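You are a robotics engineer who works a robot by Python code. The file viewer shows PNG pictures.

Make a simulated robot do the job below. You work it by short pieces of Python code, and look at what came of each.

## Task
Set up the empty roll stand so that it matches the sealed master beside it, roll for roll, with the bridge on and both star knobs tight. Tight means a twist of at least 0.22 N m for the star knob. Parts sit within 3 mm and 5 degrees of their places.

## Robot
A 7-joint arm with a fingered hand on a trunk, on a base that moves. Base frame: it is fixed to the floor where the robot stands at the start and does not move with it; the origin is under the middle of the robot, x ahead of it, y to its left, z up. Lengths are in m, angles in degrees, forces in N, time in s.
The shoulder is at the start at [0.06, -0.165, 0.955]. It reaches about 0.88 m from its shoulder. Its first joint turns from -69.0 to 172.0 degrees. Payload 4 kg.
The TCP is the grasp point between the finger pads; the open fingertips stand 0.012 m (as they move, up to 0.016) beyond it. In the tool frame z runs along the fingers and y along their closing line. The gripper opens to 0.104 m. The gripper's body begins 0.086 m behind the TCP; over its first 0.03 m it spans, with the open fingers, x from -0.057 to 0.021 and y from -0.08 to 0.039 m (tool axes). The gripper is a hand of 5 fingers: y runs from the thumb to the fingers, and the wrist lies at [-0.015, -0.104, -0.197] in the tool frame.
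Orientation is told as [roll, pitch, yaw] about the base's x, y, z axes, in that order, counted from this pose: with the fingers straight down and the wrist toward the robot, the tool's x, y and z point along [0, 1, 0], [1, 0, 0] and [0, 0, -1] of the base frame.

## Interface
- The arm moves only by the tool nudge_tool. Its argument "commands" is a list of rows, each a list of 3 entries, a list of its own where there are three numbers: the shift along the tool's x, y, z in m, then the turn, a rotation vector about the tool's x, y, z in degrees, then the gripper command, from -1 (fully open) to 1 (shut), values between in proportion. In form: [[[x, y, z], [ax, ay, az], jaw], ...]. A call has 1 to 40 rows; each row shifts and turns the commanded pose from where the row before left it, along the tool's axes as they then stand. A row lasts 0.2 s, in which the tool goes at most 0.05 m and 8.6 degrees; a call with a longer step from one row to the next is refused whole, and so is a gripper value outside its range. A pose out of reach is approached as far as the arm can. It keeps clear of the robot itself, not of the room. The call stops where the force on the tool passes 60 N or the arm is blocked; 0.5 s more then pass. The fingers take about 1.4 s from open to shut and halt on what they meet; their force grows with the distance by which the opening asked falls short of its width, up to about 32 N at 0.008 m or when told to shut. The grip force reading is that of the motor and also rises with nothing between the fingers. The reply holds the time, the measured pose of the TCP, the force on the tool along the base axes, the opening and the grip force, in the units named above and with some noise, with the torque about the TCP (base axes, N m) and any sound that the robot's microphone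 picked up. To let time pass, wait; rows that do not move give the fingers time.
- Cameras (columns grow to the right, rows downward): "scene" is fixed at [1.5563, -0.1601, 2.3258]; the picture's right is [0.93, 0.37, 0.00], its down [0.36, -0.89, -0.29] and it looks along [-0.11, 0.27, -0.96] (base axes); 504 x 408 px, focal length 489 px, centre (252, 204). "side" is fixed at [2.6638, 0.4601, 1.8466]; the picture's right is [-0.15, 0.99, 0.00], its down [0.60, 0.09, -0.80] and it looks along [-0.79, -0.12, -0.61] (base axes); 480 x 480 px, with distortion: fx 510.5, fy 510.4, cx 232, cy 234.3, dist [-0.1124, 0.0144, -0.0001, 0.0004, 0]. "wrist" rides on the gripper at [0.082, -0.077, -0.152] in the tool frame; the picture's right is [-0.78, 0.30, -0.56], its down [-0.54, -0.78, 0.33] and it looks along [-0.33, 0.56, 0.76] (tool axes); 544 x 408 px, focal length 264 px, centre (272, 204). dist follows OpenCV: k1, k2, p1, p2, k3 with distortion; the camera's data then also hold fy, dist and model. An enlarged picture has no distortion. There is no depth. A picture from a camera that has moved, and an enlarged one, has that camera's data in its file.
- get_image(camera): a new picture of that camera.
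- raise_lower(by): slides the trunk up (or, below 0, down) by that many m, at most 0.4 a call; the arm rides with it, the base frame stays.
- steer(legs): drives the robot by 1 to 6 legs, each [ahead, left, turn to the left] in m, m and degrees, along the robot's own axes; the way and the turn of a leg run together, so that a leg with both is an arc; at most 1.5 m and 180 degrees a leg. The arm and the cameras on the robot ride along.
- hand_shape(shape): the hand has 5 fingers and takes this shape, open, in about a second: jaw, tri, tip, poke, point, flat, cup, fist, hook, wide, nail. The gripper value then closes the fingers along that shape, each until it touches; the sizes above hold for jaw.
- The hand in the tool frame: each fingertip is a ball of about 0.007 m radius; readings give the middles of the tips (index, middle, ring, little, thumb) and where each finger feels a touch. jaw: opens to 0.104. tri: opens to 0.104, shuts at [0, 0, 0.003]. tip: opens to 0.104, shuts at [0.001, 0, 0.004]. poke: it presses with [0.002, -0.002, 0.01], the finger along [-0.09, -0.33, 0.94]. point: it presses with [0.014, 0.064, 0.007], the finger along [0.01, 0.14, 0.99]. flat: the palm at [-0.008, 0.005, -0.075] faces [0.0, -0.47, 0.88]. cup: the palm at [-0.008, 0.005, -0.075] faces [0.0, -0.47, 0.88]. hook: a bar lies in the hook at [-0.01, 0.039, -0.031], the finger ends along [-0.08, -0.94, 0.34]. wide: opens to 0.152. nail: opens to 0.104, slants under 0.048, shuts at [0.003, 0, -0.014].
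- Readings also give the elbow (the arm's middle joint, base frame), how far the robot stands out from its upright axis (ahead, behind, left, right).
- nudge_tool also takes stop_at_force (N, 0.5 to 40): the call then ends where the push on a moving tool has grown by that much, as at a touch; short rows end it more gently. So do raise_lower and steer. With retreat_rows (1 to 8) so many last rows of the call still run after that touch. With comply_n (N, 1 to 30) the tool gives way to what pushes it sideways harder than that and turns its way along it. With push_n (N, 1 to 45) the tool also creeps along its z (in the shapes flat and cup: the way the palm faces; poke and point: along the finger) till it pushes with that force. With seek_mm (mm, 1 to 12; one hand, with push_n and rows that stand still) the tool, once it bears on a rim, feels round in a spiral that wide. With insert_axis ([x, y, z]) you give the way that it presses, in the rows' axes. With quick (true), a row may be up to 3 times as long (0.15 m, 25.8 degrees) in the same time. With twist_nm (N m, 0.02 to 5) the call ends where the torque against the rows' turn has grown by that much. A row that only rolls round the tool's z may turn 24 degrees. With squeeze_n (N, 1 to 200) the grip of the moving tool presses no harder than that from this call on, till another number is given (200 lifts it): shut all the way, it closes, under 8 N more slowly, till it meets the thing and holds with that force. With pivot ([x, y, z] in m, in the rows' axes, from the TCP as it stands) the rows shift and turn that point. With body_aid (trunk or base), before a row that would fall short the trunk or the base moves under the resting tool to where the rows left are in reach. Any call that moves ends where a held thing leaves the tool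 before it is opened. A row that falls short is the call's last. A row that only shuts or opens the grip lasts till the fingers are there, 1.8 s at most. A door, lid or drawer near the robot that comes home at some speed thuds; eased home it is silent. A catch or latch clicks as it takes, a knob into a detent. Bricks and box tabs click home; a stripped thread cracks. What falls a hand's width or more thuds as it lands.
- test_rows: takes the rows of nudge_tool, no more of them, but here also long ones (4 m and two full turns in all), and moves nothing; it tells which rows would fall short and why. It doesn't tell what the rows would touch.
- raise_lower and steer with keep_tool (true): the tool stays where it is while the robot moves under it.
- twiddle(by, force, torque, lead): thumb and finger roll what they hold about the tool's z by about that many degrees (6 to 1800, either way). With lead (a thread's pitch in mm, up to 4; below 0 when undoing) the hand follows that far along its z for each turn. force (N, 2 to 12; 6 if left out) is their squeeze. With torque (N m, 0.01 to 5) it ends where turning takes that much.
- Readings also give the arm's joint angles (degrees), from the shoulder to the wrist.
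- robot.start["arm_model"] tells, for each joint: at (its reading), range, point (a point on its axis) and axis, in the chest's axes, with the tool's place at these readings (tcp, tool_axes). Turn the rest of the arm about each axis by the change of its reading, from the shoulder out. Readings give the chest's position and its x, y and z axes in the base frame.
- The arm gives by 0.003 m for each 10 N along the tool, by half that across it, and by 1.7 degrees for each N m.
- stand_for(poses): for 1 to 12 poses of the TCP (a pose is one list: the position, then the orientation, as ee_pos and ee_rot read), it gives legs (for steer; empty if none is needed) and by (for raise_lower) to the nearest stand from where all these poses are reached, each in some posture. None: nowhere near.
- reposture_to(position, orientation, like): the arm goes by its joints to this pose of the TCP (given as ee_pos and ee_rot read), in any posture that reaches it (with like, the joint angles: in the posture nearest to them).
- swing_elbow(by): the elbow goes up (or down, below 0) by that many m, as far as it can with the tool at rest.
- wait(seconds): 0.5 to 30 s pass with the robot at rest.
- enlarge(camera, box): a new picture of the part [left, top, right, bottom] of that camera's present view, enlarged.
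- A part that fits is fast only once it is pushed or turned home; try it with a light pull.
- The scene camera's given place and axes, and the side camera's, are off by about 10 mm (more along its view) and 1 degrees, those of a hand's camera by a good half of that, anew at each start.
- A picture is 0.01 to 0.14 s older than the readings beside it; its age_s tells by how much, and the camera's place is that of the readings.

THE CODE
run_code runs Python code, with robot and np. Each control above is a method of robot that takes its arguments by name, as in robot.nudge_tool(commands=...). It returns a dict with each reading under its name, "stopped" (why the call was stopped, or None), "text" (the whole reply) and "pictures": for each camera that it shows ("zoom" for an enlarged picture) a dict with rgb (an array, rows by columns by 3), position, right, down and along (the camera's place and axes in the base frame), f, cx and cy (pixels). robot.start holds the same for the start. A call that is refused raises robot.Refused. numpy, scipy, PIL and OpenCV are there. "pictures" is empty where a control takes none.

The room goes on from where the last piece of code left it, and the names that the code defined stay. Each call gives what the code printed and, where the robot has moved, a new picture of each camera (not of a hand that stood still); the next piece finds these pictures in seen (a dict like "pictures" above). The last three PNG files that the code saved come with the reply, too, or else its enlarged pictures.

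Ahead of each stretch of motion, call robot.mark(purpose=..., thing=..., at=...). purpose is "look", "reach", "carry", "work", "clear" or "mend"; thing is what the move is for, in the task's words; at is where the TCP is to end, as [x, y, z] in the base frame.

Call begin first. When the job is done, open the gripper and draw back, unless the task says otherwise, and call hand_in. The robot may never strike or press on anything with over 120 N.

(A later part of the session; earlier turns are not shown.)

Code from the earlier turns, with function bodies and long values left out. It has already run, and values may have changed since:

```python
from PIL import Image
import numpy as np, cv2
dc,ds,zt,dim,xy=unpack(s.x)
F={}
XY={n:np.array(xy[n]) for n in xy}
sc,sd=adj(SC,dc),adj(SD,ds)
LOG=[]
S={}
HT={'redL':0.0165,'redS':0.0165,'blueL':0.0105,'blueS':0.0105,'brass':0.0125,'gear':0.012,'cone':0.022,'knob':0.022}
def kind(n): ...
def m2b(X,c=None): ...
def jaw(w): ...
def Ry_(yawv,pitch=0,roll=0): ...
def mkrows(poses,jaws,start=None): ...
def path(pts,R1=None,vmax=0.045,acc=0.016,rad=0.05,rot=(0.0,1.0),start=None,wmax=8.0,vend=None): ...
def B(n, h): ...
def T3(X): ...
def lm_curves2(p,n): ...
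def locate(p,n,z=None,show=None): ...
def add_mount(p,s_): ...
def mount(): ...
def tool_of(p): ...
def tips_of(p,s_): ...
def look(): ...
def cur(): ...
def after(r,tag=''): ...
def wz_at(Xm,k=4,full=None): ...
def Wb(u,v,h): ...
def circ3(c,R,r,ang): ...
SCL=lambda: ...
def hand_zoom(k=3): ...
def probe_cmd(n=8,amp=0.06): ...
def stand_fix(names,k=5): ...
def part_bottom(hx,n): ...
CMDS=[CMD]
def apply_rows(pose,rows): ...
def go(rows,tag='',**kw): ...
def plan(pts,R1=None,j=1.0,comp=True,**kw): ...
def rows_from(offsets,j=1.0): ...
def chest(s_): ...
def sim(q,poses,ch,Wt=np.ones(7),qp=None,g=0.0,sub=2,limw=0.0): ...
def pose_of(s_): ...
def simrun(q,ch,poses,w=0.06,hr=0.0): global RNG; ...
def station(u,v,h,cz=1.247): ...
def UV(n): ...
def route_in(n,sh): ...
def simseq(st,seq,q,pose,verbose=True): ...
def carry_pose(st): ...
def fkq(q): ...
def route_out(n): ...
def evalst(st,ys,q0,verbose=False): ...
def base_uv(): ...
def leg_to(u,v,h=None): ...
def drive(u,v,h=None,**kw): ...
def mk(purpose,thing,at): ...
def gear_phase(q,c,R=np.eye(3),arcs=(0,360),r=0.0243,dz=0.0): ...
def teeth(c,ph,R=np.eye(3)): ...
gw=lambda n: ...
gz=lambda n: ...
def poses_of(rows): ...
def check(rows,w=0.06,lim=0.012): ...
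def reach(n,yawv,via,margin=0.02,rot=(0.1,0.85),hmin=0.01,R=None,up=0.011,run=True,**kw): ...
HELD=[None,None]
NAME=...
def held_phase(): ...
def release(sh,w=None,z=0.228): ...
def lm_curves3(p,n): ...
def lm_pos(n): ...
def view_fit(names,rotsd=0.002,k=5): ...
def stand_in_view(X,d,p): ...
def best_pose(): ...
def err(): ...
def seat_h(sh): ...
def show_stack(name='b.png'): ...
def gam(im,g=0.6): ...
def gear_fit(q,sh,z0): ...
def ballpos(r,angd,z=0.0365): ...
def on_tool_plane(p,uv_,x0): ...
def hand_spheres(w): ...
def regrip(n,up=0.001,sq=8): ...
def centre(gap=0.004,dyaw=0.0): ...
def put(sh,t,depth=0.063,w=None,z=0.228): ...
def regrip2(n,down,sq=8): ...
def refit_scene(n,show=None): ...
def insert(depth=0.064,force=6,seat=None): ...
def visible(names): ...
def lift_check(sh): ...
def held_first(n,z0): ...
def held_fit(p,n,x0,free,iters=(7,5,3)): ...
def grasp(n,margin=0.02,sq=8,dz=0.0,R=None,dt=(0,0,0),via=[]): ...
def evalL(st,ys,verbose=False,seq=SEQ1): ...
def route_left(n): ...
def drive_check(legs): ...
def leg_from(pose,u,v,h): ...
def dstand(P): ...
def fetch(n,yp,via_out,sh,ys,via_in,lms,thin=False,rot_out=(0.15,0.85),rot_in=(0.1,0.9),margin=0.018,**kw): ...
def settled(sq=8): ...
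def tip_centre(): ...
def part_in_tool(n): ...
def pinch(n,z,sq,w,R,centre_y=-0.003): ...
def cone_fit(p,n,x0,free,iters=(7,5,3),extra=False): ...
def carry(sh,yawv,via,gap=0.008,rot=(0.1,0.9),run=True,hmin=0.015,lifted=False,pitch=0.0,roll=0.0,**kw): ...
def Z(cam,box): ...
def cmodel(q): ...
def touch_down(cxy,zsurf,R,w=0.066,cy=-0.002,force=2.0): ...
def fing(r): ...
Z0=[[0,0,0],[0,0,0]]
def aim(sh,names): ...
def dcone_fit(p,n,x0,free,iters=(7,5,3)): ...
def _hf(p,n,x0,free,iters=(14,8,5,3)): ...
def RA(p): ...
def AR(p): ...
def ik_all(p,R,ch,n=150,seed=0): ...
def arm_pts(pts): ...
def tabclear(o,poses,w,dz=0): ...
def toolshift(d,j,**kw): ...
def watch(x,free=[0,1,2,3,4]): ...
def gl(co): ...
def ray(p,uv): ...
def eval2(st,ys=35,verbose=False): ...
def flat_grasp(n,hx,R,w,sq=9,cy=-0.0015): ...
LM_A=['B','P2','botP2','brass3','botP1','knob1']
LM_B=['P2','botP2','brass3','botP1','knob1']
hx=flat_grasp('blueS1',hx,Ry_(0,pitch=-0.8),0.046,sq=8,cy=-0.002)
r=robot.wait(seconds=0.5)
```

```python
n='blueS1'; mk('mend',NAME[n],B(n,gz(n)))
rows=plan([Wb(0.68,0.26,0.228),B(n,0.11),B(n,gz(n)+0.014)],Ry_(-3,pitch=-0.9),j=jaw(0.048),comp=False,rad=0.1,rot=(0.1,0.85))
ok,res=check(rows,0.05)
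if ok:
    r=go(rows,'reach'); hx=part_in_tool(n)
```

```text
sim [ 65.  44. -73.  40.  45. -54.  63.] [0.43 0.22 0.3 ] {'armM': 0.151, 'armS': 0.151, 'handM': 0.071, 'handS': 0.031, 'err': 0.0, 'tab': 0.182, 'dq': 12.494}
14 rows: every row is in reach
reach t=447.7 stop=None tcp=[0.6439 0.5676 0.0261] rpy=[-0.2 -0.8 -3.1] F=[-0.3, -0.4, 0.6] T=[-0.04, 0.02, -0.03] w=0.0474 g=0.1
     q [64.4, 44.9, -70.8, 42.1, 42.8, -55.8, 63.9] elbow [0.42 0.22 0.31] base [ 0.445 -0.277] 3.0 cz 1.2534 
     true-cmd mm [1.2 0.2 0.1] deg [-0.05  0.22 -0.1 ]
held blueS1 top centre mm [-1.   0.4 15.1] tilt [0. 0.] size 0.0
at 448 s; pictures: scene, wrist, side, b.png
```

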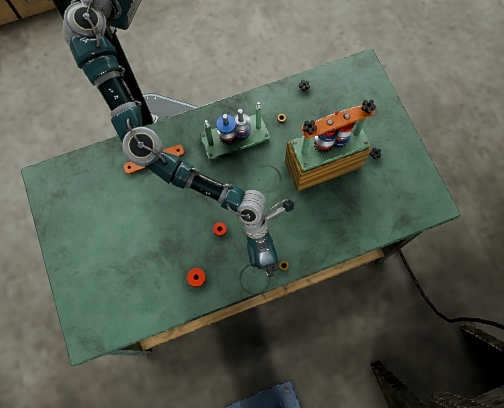

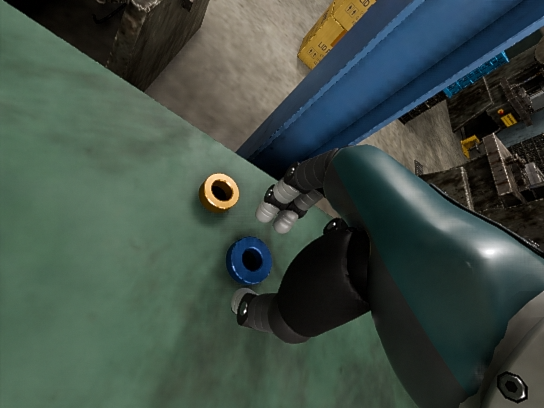

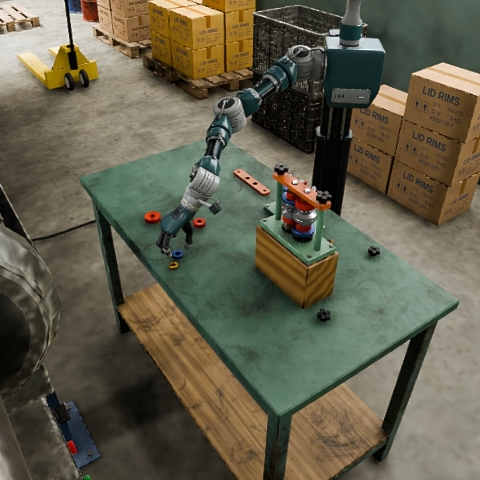

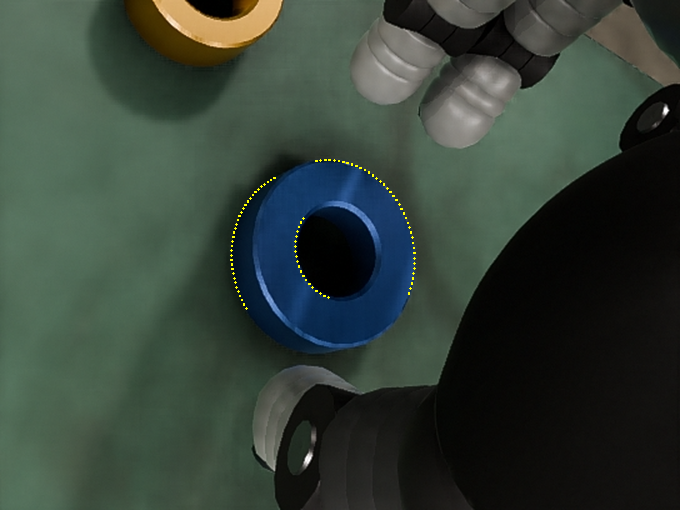

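```python
def flat_grasp(n,hx,R,w,sq=9,cy=-0.0015,push=2.5):
    tb,Rt=best_pose(); c=tb+Rt@hx[:3]; zs=B(n,0)[2]
    r=touch_down(c[:2],zs,R,w=w,cy=cy)
    r=go([Z0+[jaw(w)]]*2+[Z0+[1.0]]*4,'close',squeeze_n=sq,push_n=push)
    if not settled(sq): r=go([Z0+[1.0]]*3,'close',squeeze_n=sq)
    fing(r); tb=best_pose()[0]; print('     tcp over table',round(tb[2]-zs,4),'settled',settled(sq))
    return held_first(n,tb[2]-(zs+HT[kind(n)]*SCL()))
hx=flat_grasp(n,hx,Ry_(-3,pitch=-0.4),0.046,sq=8,cy=-0.0015,push=4)
if settled(8):
    mk('mend',NAME[n],m2b(F['B'])-[0,0,0.035]); c,Rc=CMDS[0]
    st=(c+[0,0,0.006],Rc); ps=path([c+[0,0,0.025],Wb(0.665,0.37,0.055)],Ry_(15,pitch=-0.4),start=st,rad=0.03,vmax=0.022,acc=0.005,wmax=3)
    rows=rows_from([[0,0,0.002],[0,0,0.006]])+mkrows(ps,[1.0]*len(ps),start=st); ok,res=check(rows,0.034)
    if ok:
        r=go(rows,'carry'); fing(r)
        x2,im=held_fit(hand_zoom(4),n,HELD[1],[0,1,3,4,5]); im.save('b.png')
```

```text
down t=449.9 stop=stopped in row 8: the force on the tool changed by as much as was asked; the commanded pose now lies on the row's line, as far along as the tool got tcp=[0.6421 0.5702 0.0117] rpy=[ 0.1 -0.2 -3.1] F=[-0.3, 0.6, 1.1] T=[0.03, 0.05, 0.01] w=0.0459 g=0.0
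     q [63.8, 42.9, -70.2, 37.4, 43.7, -53.2, 61.7] elbow [0.43 0.22 0.3 ] base [ 0.445 -0.277] 3.0 cz 1.2534 {'touch': [None, None, None, None, [0.0044, -0.0347, 0.0125]], 'stopped in row 8': "the force on the tool changed by as much as was asked; the commanded pose now lies on the row's line, as far along as the tool got"}
cmd-true mm [-2.  -0.9 -1. ] deg [-0.25 -0.24  0.1 ] rms 0.81 6
     true-cmd mm [1.6 1.  1. ] deg [ 0.23  0.26 -0.11]
     tcp over surface 0.0115 [[0.0087, 0.0301, 0.0039], [-0.009, 0.0304, 0.0041], [-0.0252, -0.007, -0.0553], [-0.0364, -0.0081, -0.0622], [0.0005, -0.031, 0.0032]]
close t=451.8 stop=None tcp=[0.6428 0.5701 0.0115] rpy=[ 0.1 -0.1 -3.1] F=[-0.8, 0.9, 2.3] T=[0.04, -0.02, 0.01] w=0.0269 g=8.1
     q [63.8, 42.5, -70.0, 36.8, 43.9, -53.1, 61.4] elbow [0.43 0.22 0.3 ] base [ 0.445 -0.277] 3.0 cz 1.2553 {'mean force': [-0.17, 0.48, 3.47], 'touch': [[0.0069, 0.0154, 0.0062], [-0.0055, 0.014, 0.0046], None, None, [0.0012, -0.0202, 0.0049]]}
cmd-true mm [-1.7 -2.  -1. ] deg [-0.53 -0.36 -0.14] rms 0.76 5
     true-cmd mm [0.9 1.7 0.8] deg [0.49 0.4  0.13]
      tips [[8.9, 17.5, 3.9], [-8.2, 17.6, 4.3], [0.2, -24.2, 3.2]] touch [[6.9, 15.4, 6.2], [-5.5, 14.0, 4.6], [1.2, -20.2, 4.9]]
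     tcp over table 0.0111 settled True
held blueS1 top centre mm [-0.3 -1.4  0.9] tilt [0. 0.] size 0.0
held blueS1 top centre mm [-0.4 -1.5  0.9] tilt [0. 0.] size 0.009
     tip centre [ 0.3 -1.9]
sim [ 57.  64. -73.  98.  36. -69.  80.] [0.31 0.22 0.32] {'armM': 0.153, 'armS': 0.092, 'handM': 0.069, 'handS': 0.085, 'err': 0.0, 'tab': 0.169, 'dq': 7.704}
16 rows: every row is in reach
carry t=456.0 stop=None tcp=[0.6653 0.3697 0.0574] rpy=[ 0.1 -0.1 15.3] F=[-0.4, -0.5, -1.1] T=[0.02, -0.03, -0.01] w=0.026 g=8.3
     q [56.6, 63.6, -71.8, 98.7, 36.7, -69.9, 79.5] elbow [0.31 0.22 0.32] base [ 0.445 -0.277] 3.0 cz 1.253 {'touch': [[0.006, 0.0141, 0.0036], [-0.0067, 0.014, 0.0044], None, None, [0.0014, -0.0173, 0.0028]]}
     true-cmd mm [-0.2 -0.1  1.6] deg [0.25 0.12 0.22]
      tips [[8.9, 17.5, 3.9], [-8.2, 17.6, 4.3], [0.2, -24.2, 3.2]] touch [[6.0, 14.1, 3.6], [-6.7, 14.0, 4.4], [1.4, -17.3, 2.8]]
held blueS1 top centre mm [-0.2 -1.3  0.9] tilt [2.2 0.3] size 0.0123
at 456 s; pictures: scene, wrist, side, a.png, b.png
```

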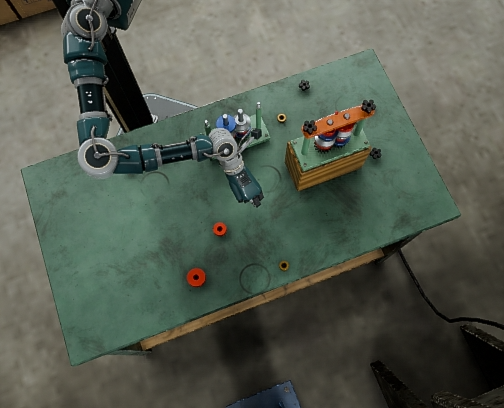

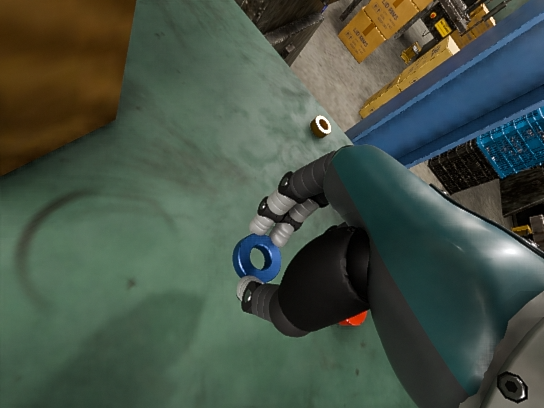

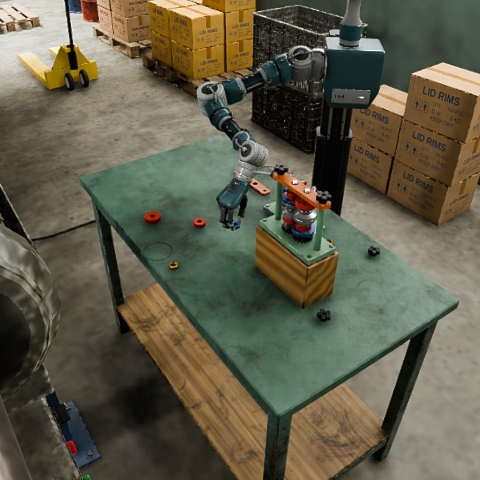

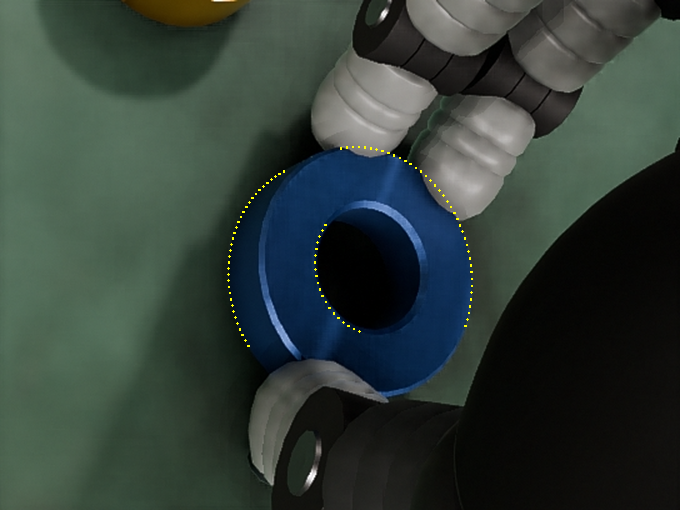

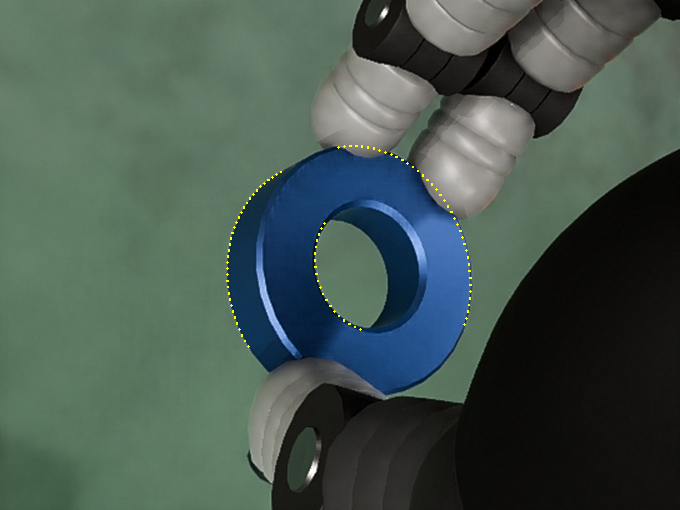

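```python
HELD[1]=x2
r=carry('B',35,[Wb(0.675,0.31,0.225)],lifted=True,pitch=-0.8,vmax=0.022,acc=0.005,wmax=3)
if r: fing(r); aim('B',LM_B)
```

```text
sim [ 68.  55. -69. 132.  44. -98.  83.] [0.37 0.23 0.34] {'armM': 0.163, 'armS': 0.094, 'handM': 0.085, 'handS': 0.014, 'err': 0.0, 'tab': 0.218, 'dq': 2.48}
20 rows: every row is in reach
carry t=460.2 stop=None tcp=[0.7163 0.151  0.1917] rpy=[ 0.3 -0.4 35.3] F=[0.7, -0.3, -0.2] T=[0.01, -0.02, 0.02] w=0.0262 g=7.9
     q [69.0, 55.5, -69.2, 132.0, 45.3, -97.5, 83.2] elbow [0.37 0.23 0.34] base [ 0.445 -0.277] 3.0 cz 1.2505 {'touch': [[0.0057, 0.014, 0.0038], [-0.0056, 0.0133, 0.0042], None, None, [0.001, -0.0181, 0.0033]]}
     true-cmd mm [-1.5 -2.   0.7] deg [0.32 0.29 0.3 ]
      tips [[8.9, 17.5, 3.9], [-8.2, 17.6, 4.3], [0.2, -24.2, 3.2]] touch [[5.7, 14.0, 3.8], [-5.6, 13.3, 4.2], [1.0, -18.1, 3.3]]
held blueS1 top centre mm [ 0.1 -1.4  0.9] tilt [ 0.4 -0.8] size 0.0043
['P2', 'botP2', 'brass3', 'botP1']
fit med res 0.47 n 203 / 240
3dof [ 0.1 -0.8 -0.5] 6dof [ 0.3 -0.2 -0.2] [-0.19  0.06  0.14]
shaft top - part bottom mm [ 0.7  2.4 -8.4] axis tilt deg [-0.1 -0.5]
at 460 s; pictures: scene, wrist, side, a.png
```

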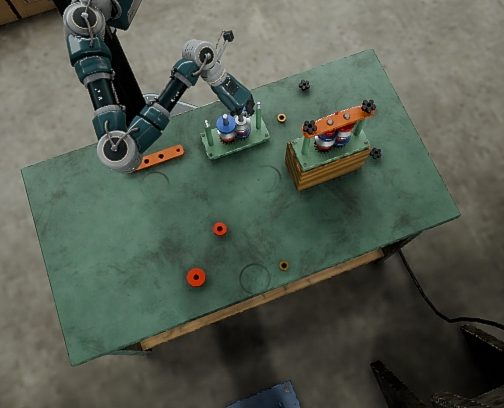

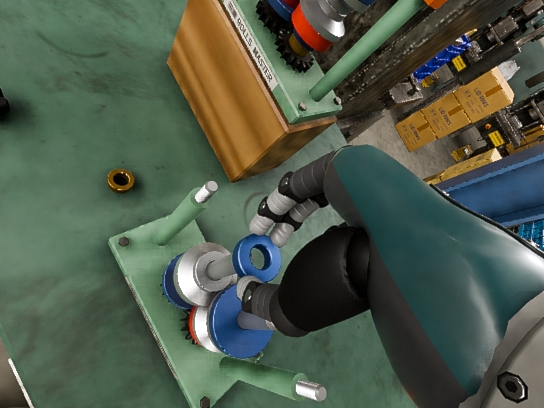

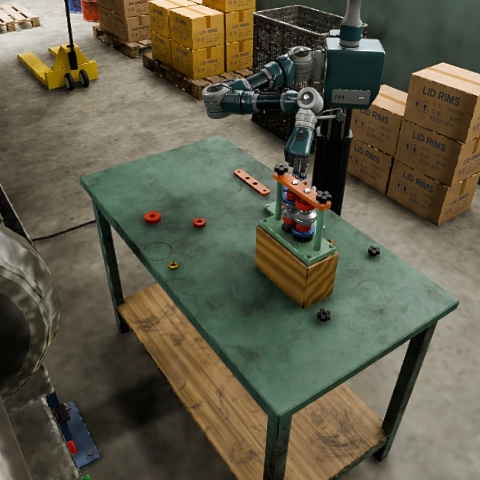

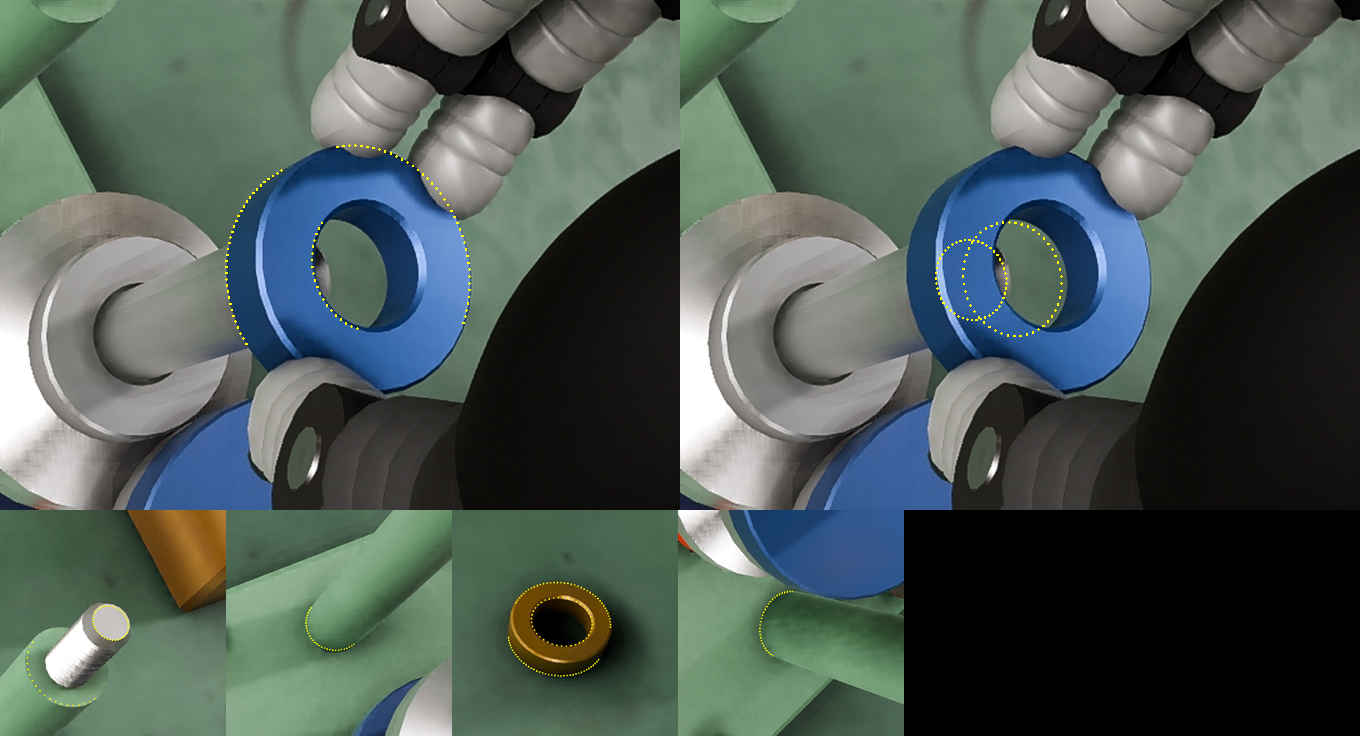

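```python
if put('B','blueS',depth=0.030):
    Image.open('b.png').save('d.png'); n='redS1'
    XY[n]=0.5*(XY[n]+refit_scene(n))
    r=reach(n,20,route_left(n),margin=0.018,rot=(0.15,0.85),R=Ry_(20,pitch=-0.8),up=0.014)
```

```text
insert t=463.1 stop=None tcp=[0.7182 0.1507 0.1451] rpy=[ 0.2 -0.7 35.2] F=[2.2, -1.8, 1.0] T=[-0.01, 0.01, 0.01] w=0.0256 g=7.9
     q [64.1, 55.3, -73.7, 130.7, 37.7, -92.9, 85.4] elbow [0.36 0.23 0.32] base [ 0.445 -0.277] 3.0 cz 1.2531 {'touch': [[0.0061, 0.0144, 0.005], [-0.0059, 0.0139, 0.003], None, None, [0.001, -0.0183, 0.0034]]}
     true-cmd mm [-0.4 -2.2  3.7] deg [0.24 0.11 0.25]
release t=465.6 stop=None tcp=[0.72   0.1498 0.2306] rpy=[ 0.3 -0.5 35.4] F=[0.6, 0.0, 0.2] T=[-0.01, -0.01, -0.02] w=0.0464 g=0.0
     q [72.7, 54.3, -66.6, 131.6, 50.0, -100.9, 82.2] elbow [0.37 0.23 0.36] base [ 0.445 -0.277] 3.0 cz 1.2566 
     true-cmd mm [-0.6 -1.   2.9] deg [0.3  0.25 0.35]
fit med res 0.34 n 232 / 240
moved mm [-0.1139  0.094 ]
sim [ 50.  79. -76.  94.  41. -45.  70.] [0.23 0.2  0.36] {'armM': 0.263, 'armS': 0.172, 'handM': 0.125, 'handS': 0.043, 'err': 0.0, 'tab': 0.184, 'dq': 7.577}
13 rows: every row is in reach
reach t=468.7 stop=None tcp=[0.5404 0.4274 0.0275] rpy=[ 0.1 -0.6 20.4] F=[-1.4, -0.4, -1.2] T=[0.01, 0.02, -0.02] w=0.0578 g=0.0
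     q [52.3, 79.7, -77.1, 95.5, 41.8, -46.0, 70.0] elbow [0.23 0.19 0.36] base [ 0.445 -0.277] 3.0 cz 1.2531 
     true-cmd mm [-0.1  1.   0.5] deg [0.21 0.18 0.38]
at 469 s; pictures: scene, wrist, side, c.png, b.png, d.png
```

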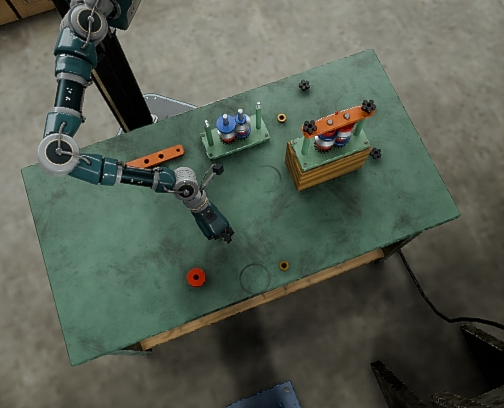

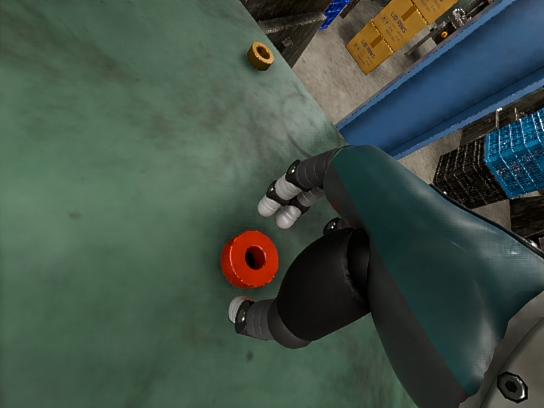

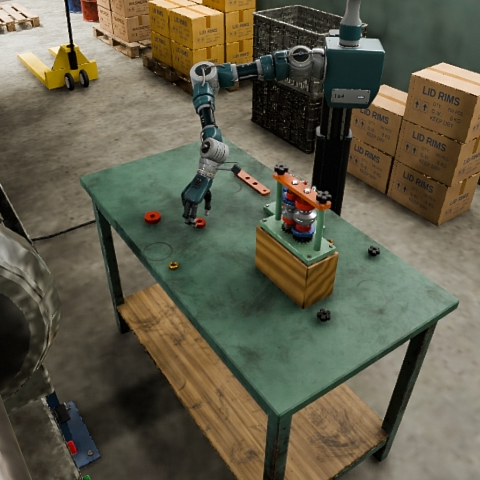

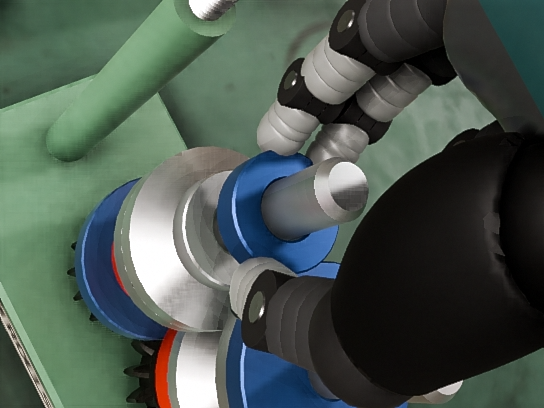

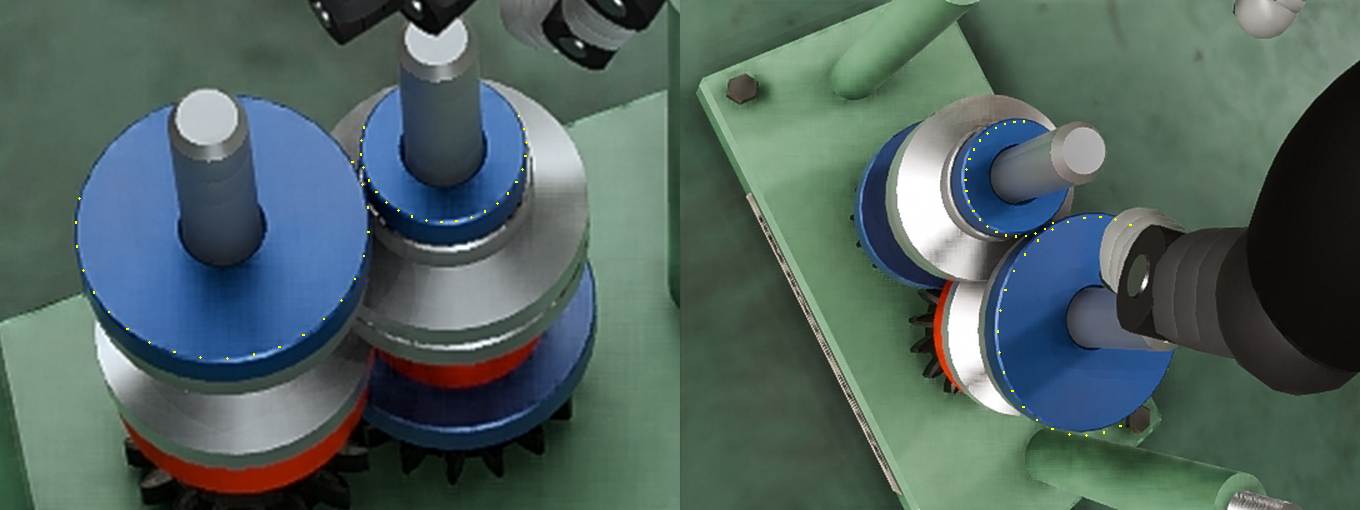

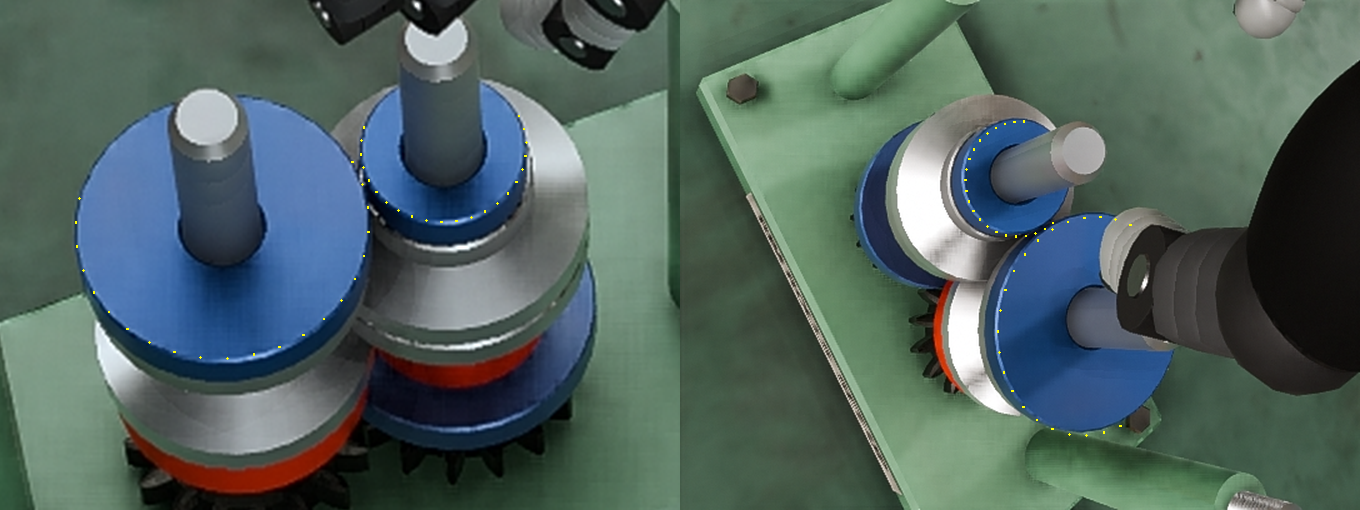

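```python
def grab_carry(n,yp,sh,ys,via,lms,sq=8,vmax=0.028,acc=0.007,margin=0.018,pitch=-0.8):
    r=grasp(n,margin=margin,sq=sq,R=Ry_(yp,pitch=pitch)); fing(r); Image.open('a.png').save('c.png'); hx=HELD[1]
    if not settled(sq) or hx[2]>0.0015 or np.linalg.norm(hx[:2]-tip_centre())>0.0032: print('CHECK GRIP'); return False
    lifted=S['grasp_force']<0.88*sq
    if lifted and not lift_check(sh): print('CHECK LIFT'); return False
    r=carry(sh,ys,via,lifted=lifted,pitch=pitch,vmax=vmax,acc=acc,wmax=4)
    if not r: return False
    fing(r); aim(sh,lms); return True
print(grab_carry('redS1',20,'A',35,[B('redS1',0.10),Wb(0.615,0.275,0.225)],LM_A))
```

```text
locate redS1 diff mm [ 0.3 -0.7]
grasp t=471.8 stop=None tcp=[0.5396 0.4285 0.0141] rpy=[ 0.2 -0.6 19.8] F=[0.4, 0.1, 0.4] T=[0.03, 0.0, -0.03] w=0.032 g=7.8
     q [50.9, 78.6, -77.4, 93.9, 40.3, -44.8, 71.5] elbow [0.23 0.2  0.35] base [ 0.445 -0.277] 3.0 cz 1.2532 {'mean force': [0.08, -0.13, 0.29], 'touch': [[0.0075, 0.018, 0.0035], [-0.0075, 0.0173, 0.0036], None, None, [-0.0004, -0.02, 0.0027]]}
     true-cmd mm [-0.7 -0.5  1. ] deg [0.47 0.28 0.25]
     tips [[0.0087, 0.0222, 0.003], [-0.0094, 0.0225, 0.0043], [-0.024, -0.0072, -0.0631], [-0.0358, -0.0077, -0.0678], [0.0003, -0.026, 0.0028]]
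     tcp over table 0.0135 settled True
held redS1 top centre mm [ 0.8 -0.3 -2.6] tilt [0. 0.] size 0.0
held redS1 top centre mm [ 0.6 -0.5 -2.6] tilt [0. 0.] size 0.0145
     tip centre [-0.  -0.5]
      tips [[8.7, 22.2, 3.0], [-9.4, 22.5, 4.3], [0.3, -26.0, 2.8]] touch [[7.5, 18.0, 3.5], [-7.5, 17.3, 3.6], [-0.4, -20.0, 2.7]]
sim [ 70.  64. -71. 138.  47. -94.  84.] [0.32 0.23 0.36] {'armM': 0.266, 'armS': 0.169, 'handM': 0.154, 'handS': 0.018, 'err': 0.004, 'tab': 0.171, 'dq': 3.719}
22 rows: every row is in reach
carry t=476.7 stop=None tcp=[0.6674 0.1493 0.1968] rpy=[ 0.2 -0.5 35.2] F=[-0.6, 0.4, -1.4] T=[0.01, 0.01, 0.01] w=0.0315 g=7.8
     q [65.7, 64.2, -66.2, 139.6, 46.6, -96.0, 83.2] elbow [0.31 0.23 0.35] base [ 0.445 -0.277] 3.0 cz 1.2555 {'touch': [[0.0063, 0.0182, 0.004], [-0.0072, 0.0168, 0.0042], None, None, [0.0007, -0.0201, 0.0031]]}
     true-cmd mm [-1.6 -1.1  3.2] deg [0.26 0.22 0.26]
      tips [[8.5, 22.6, 4.0], [-9.4, 22.5, 4.3], [0.8, -26.3, 2.9]] touch [[6.3, 18.2, 4.0], [-7.2, 16.8, 4.2], [0.7, -20.1, 3.1]]
held redS1 top centre mm [ 0.9 -0.3 -2.6] tilt [1.4 0.9] size 0.0162
['B', 'P2', 'botP2', 'brass3', 'botP1']
fit med res 0.49 n 264 / 304
3dof [ 0.3 -1.   0. ] 6dof [-0.1 -0.8 -0. ] [-0.12 -0.05  0.14]
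shaft top - part bottom mm [  1.2   0.7 -11.3] axis tilt deg [-0.6  1.3]
True
at 477 s; pictures: scene, wrist, side, c.png, a.png
```

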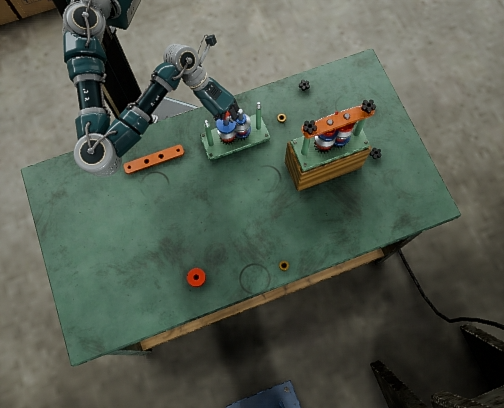

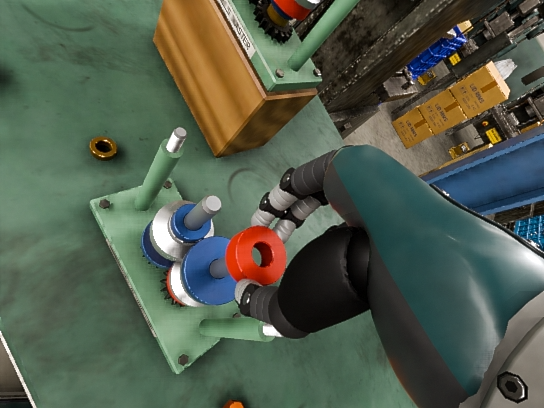

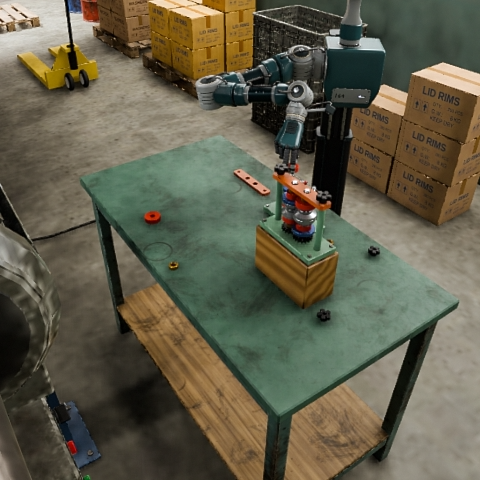

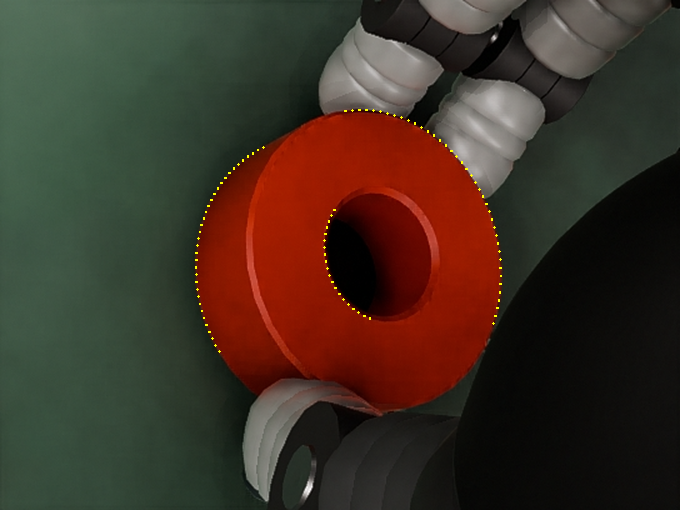

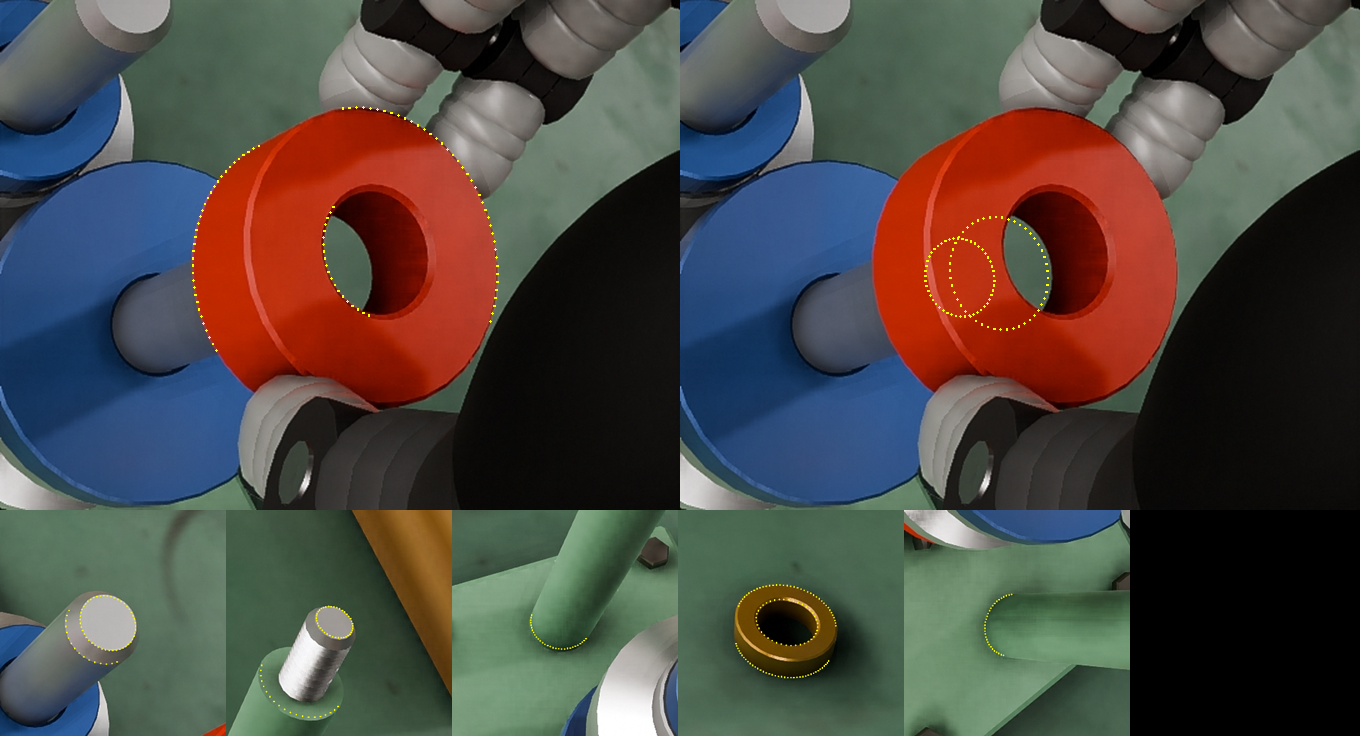

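```python
if put('A','redS',depth=0.028):
    Image.open('b.png').save('d.png'); n='redL2'
    XY[n]=0.5*(XY[n]+refit_scene(n))
    r=reach(n,10,route_left(n),margin=0.018,rot=(0.15,0.85),R=Ry_(10,pitch=-0.8),up=0.014)
```

```text
insert t=479.5 stop=None tcp=[0.6662 0.15   0.1447] rpy=[ 0.3 -0.8 35.2] F=[4.4, 0.9, 0.0] T=[-0.01, 0.0, 0.0] w=0.0337 g=8.5
     q [60.8, 64.7, -72.4, 138.4, 37.3, -90.4, 85.9] elbow [0.31 0.22 0.33] base [ 0.445 -0.277] 3.0 cz 1.2528 {'touch': [[0.0075, 0.0189, 0.0042], [-0.0059, 0.0182, 0.0028], None, None, [-0.0003, -0.0188, 0.0027]]}
     true-cmd mm [-2.8 -1.5  4.1] deg [ 0.3  -0.02  0.22]
release t=482.0 stop=None tcp=[0.665  0.1508 0.2284] rpy=[ 0.3 -0.7 35.2] F=[0.0, -0.3, 0.2] T=[-0.01, 0.03, 0.01] w=0.0526 g=0.0
     q [70.6, 64.5, -64.4, 139.6, 52.5, -98.2, 82.1] elbow [0.32 0.23 0.37] base [ 0.445 -0.277] 3.0 cz 1.2549 
     true-cmd mm [-2.9 -3.2  1.7] deg [0.36 0.01 0.32]
fit med res 0.29 n 232 / 240
moved mm [-0.0527  0.0646]
sim [ 52.  80. -77.  69.  62. -34.  50.] [0.22 0.2  0.36] {'armM': 0.29, 'armS': 0.2, 'handM': 0.15, 'handS': 0.036, 'err': 0.003, 'tab': 0.184, 'dq': 8.356}
16 rows: every row is in reach
reach t=485.5 stop=None tcp=[0.4216 0.5457 0.0272] rpy=[ 0.  -0.5 10.2] F=[-0.5, 0.0, 1.0] T=[-0.03, -0.03, -0.01] w=0.0696 g=0.0
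     q [53.0, 80.1, -77.6, 69.5, 62.1, -35.2, 49.2] elbow [0.22 0.19 0.37] base [ 0.445 -0.277] 3.0 cz 1.2543 
     true-cmd mm [ 0.1 -2.  -0.4] deg [0.26 0.32 0.27]
at 486 s; pictures: scene, wrist, side, c.png, b.png, d.png
```

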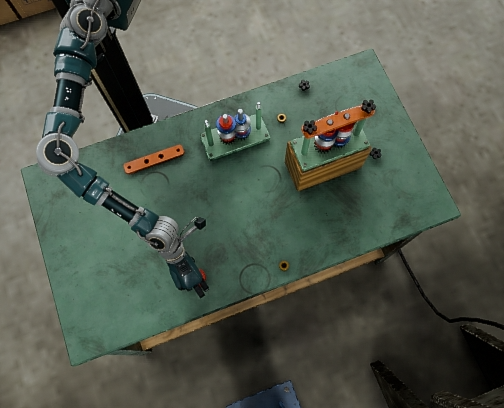

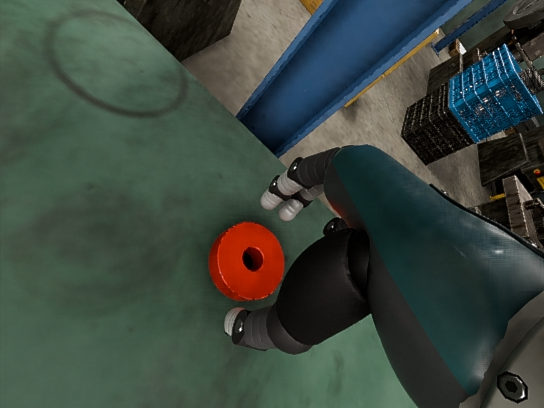

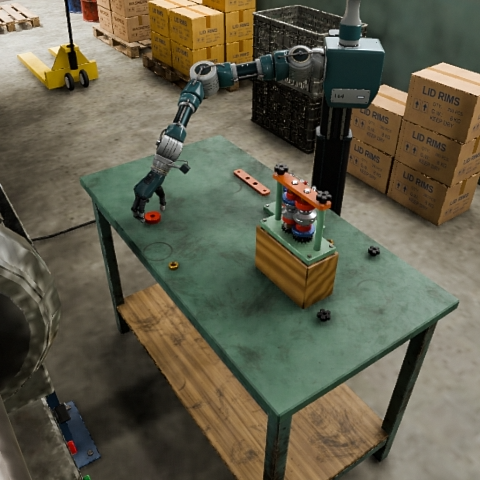

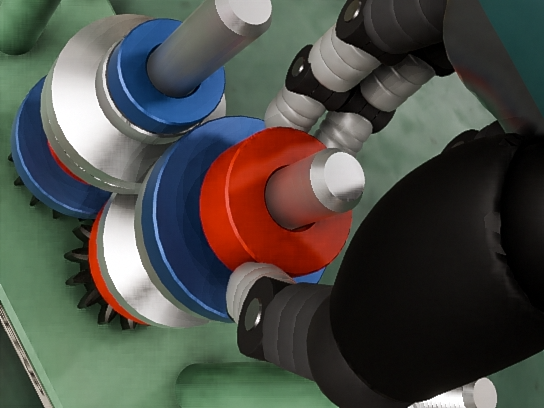

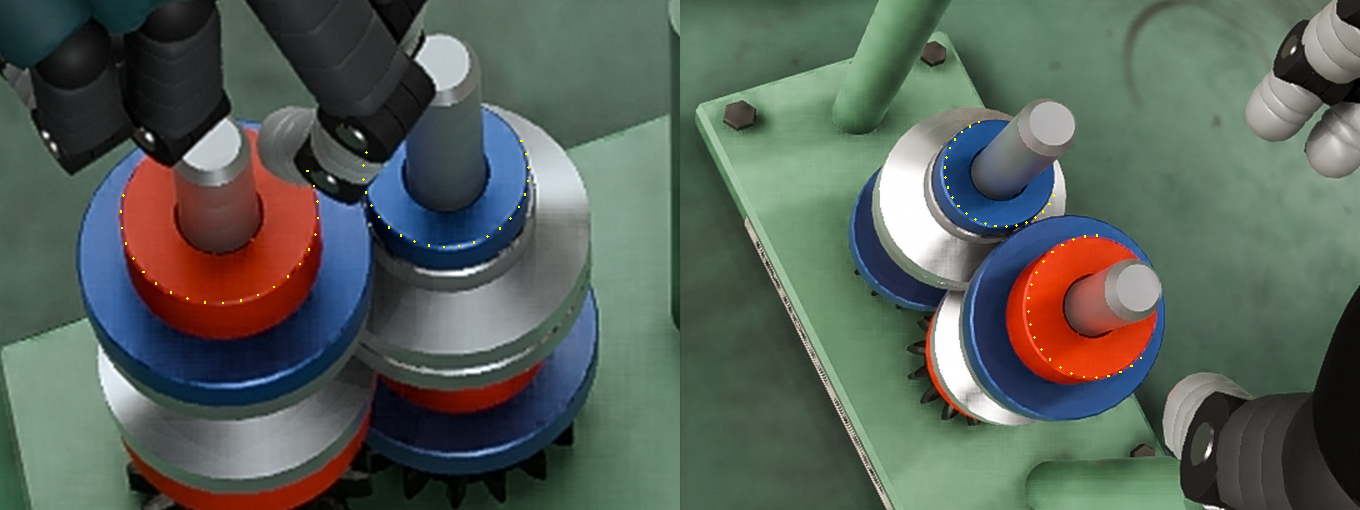

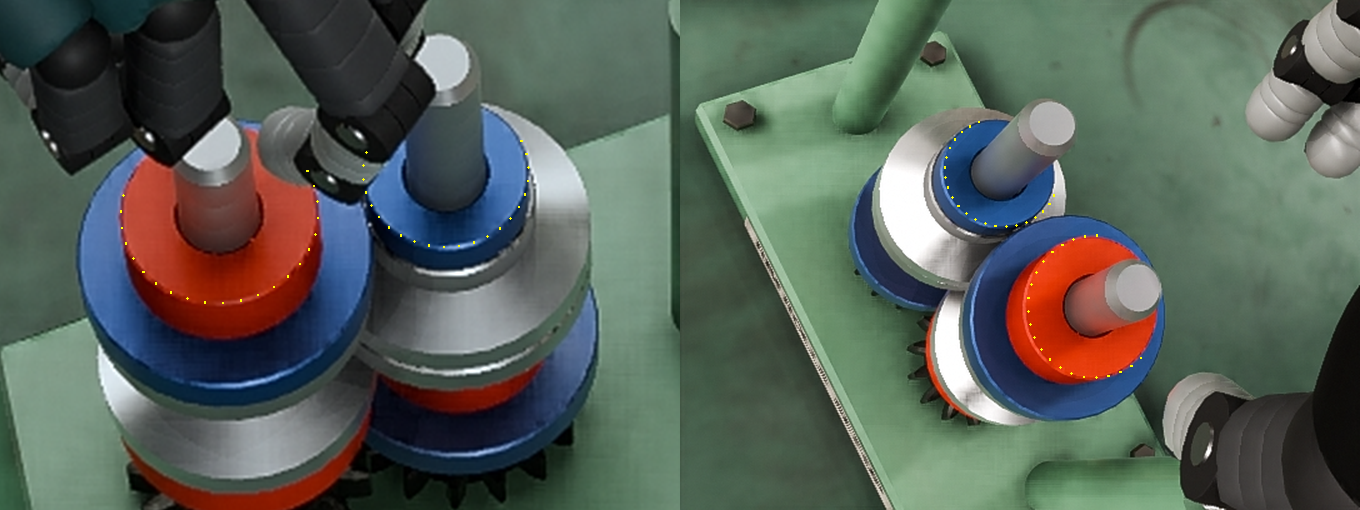

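```python
c_old=CMDS[0]; CMDS[0]=probe_cmd(12); print('cmd drift mm',((CMDS[0][0]-c_old[0])*1000).round(1))
print(grab_carry('redL2',10,'B',35,[B('redL2',0.10),Wb(0.60,0.31,0.225)],LM_B,sq=9))
```

```text
cmd-true mm [-0.8  2.1  0.6] deg [-0.02 -0.06  0.04] rms 0.86 12
cmd drift mm [-0.5 -0.4  0.2]
locate redL2 diff mm [-0.3 -1.3]
grasp t=488.5 stop=None tcp=[0.4248 0.543  0.0129] rpy=[ 0.2 -1.  10.3] F=[0.0, 0.6, -0.1] T=[0.03, 0.02, -0.02] w=0.0471 g=9.3
     q [51.4, 79.2, -78.0, 69.0, 59.9, -33.1, 52.1] elbow [0.22 0.2  0.36] base [ 0.445 -0.277] 3.0 cz 1.2543 {'mean force': [0.01, 0.3, 0.3], 'touch': [[0.0077, 0.0256, 0.0042], [-0.0071, 0.0253, 0.0038], None, None, [-0.0009, -0.0253, 0.0029]]}
     true-cmd mm [ 1.2  0.1 -0.1] deg [ 0.02 -0.14  0.22]
     tips [[0.009, 0.0296, 0.0039], [-0.009, 0.0314, 0.0046], [-0.0248, -0.007, -0.0625], [-0.0361, -0.0079, -0.0683], [0.0001, -0.0312, 0.0035]]
     tcp over table 0.0126 settled True
held redL2 top centre mm [-1.5  1.5 -3.5] tilt [0. 0.] size 0.0
held redL2 top centre mm [-1.6  1.4 -3.5] tilt [0. 0.] size 0.0068
     tip centre [0.  0.8]
      tips [[9.0, 29.6, 3.9], [-9.0, 31.4, 4.6], [0.1, -31.2, 3.5]] touch [[7.7, 25.6, 4.2], [-7.1, 25.3, 3.8], [-0.9, -25.3, 2.9]]
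sim [ 69.  55. -70. 132.  44. -98.  84.] [0.37 0.23 0.34] {'armM': 0.257, 'armS': 0.154, 'handM': 0.12, 'handS': 0.023, 'err': 0.0, 'tab': 0.171, 'dq': 5.292}
27 rows: every row is in reach
carry t=494.4 stop=None tcp=[0.7186 0.1459 0.1951] rpy=[ 0.2 -0.7 34.9] F=[0.4, 0.1, -2.1] T=[-0.02, 0.0, 0.0] w=0.0459 g=8.8
     q [69.0, 54.4, -69.5, 132.3, 44.7, -98.7, 84.3] elbow [0.37 0.23 0.34] base [ 0.445 -0.277] 3.0 cz 1.2534 {'touch': [[0.0067, 0.0254, 0.004], [-0.0084, 0.0257, 0.0044], None, None, [-0.0013, -0.0255, 0.003]]}
     true-cmd mm [-0.6  1.4  1.8] deg [ 0.15  0.06 -0.13]
      tips [[7.9, 29.4, 4.4], [-9.0, 31.4, 4.6], [0.1, -31.2, 3.5]] touch [[6.7, 25.4, 4.0], [-8.4, 25.7, 4.4], [-1.3, -25.5, 3.0]]
held redL2 top centre mm [-1.7  1.1 -3.5] tilt [1.8 0.9] size 0.008
['P2', 'botP2', 'brass3', 'botP1']
fit med res 0.38 n 210 / 240
3dof [ 0.  -1.1 -1. ] 6dof [ 0.8 -0.6 -1. ] [-0.14  0.13  0.11]
shaft top - part bottom mm [ 0.5 -0.8 -9.4] axis tilt deg [-0.9  1.3]
True
at 494 s; pictures: scene, wrist, side, c.png, a.png
```

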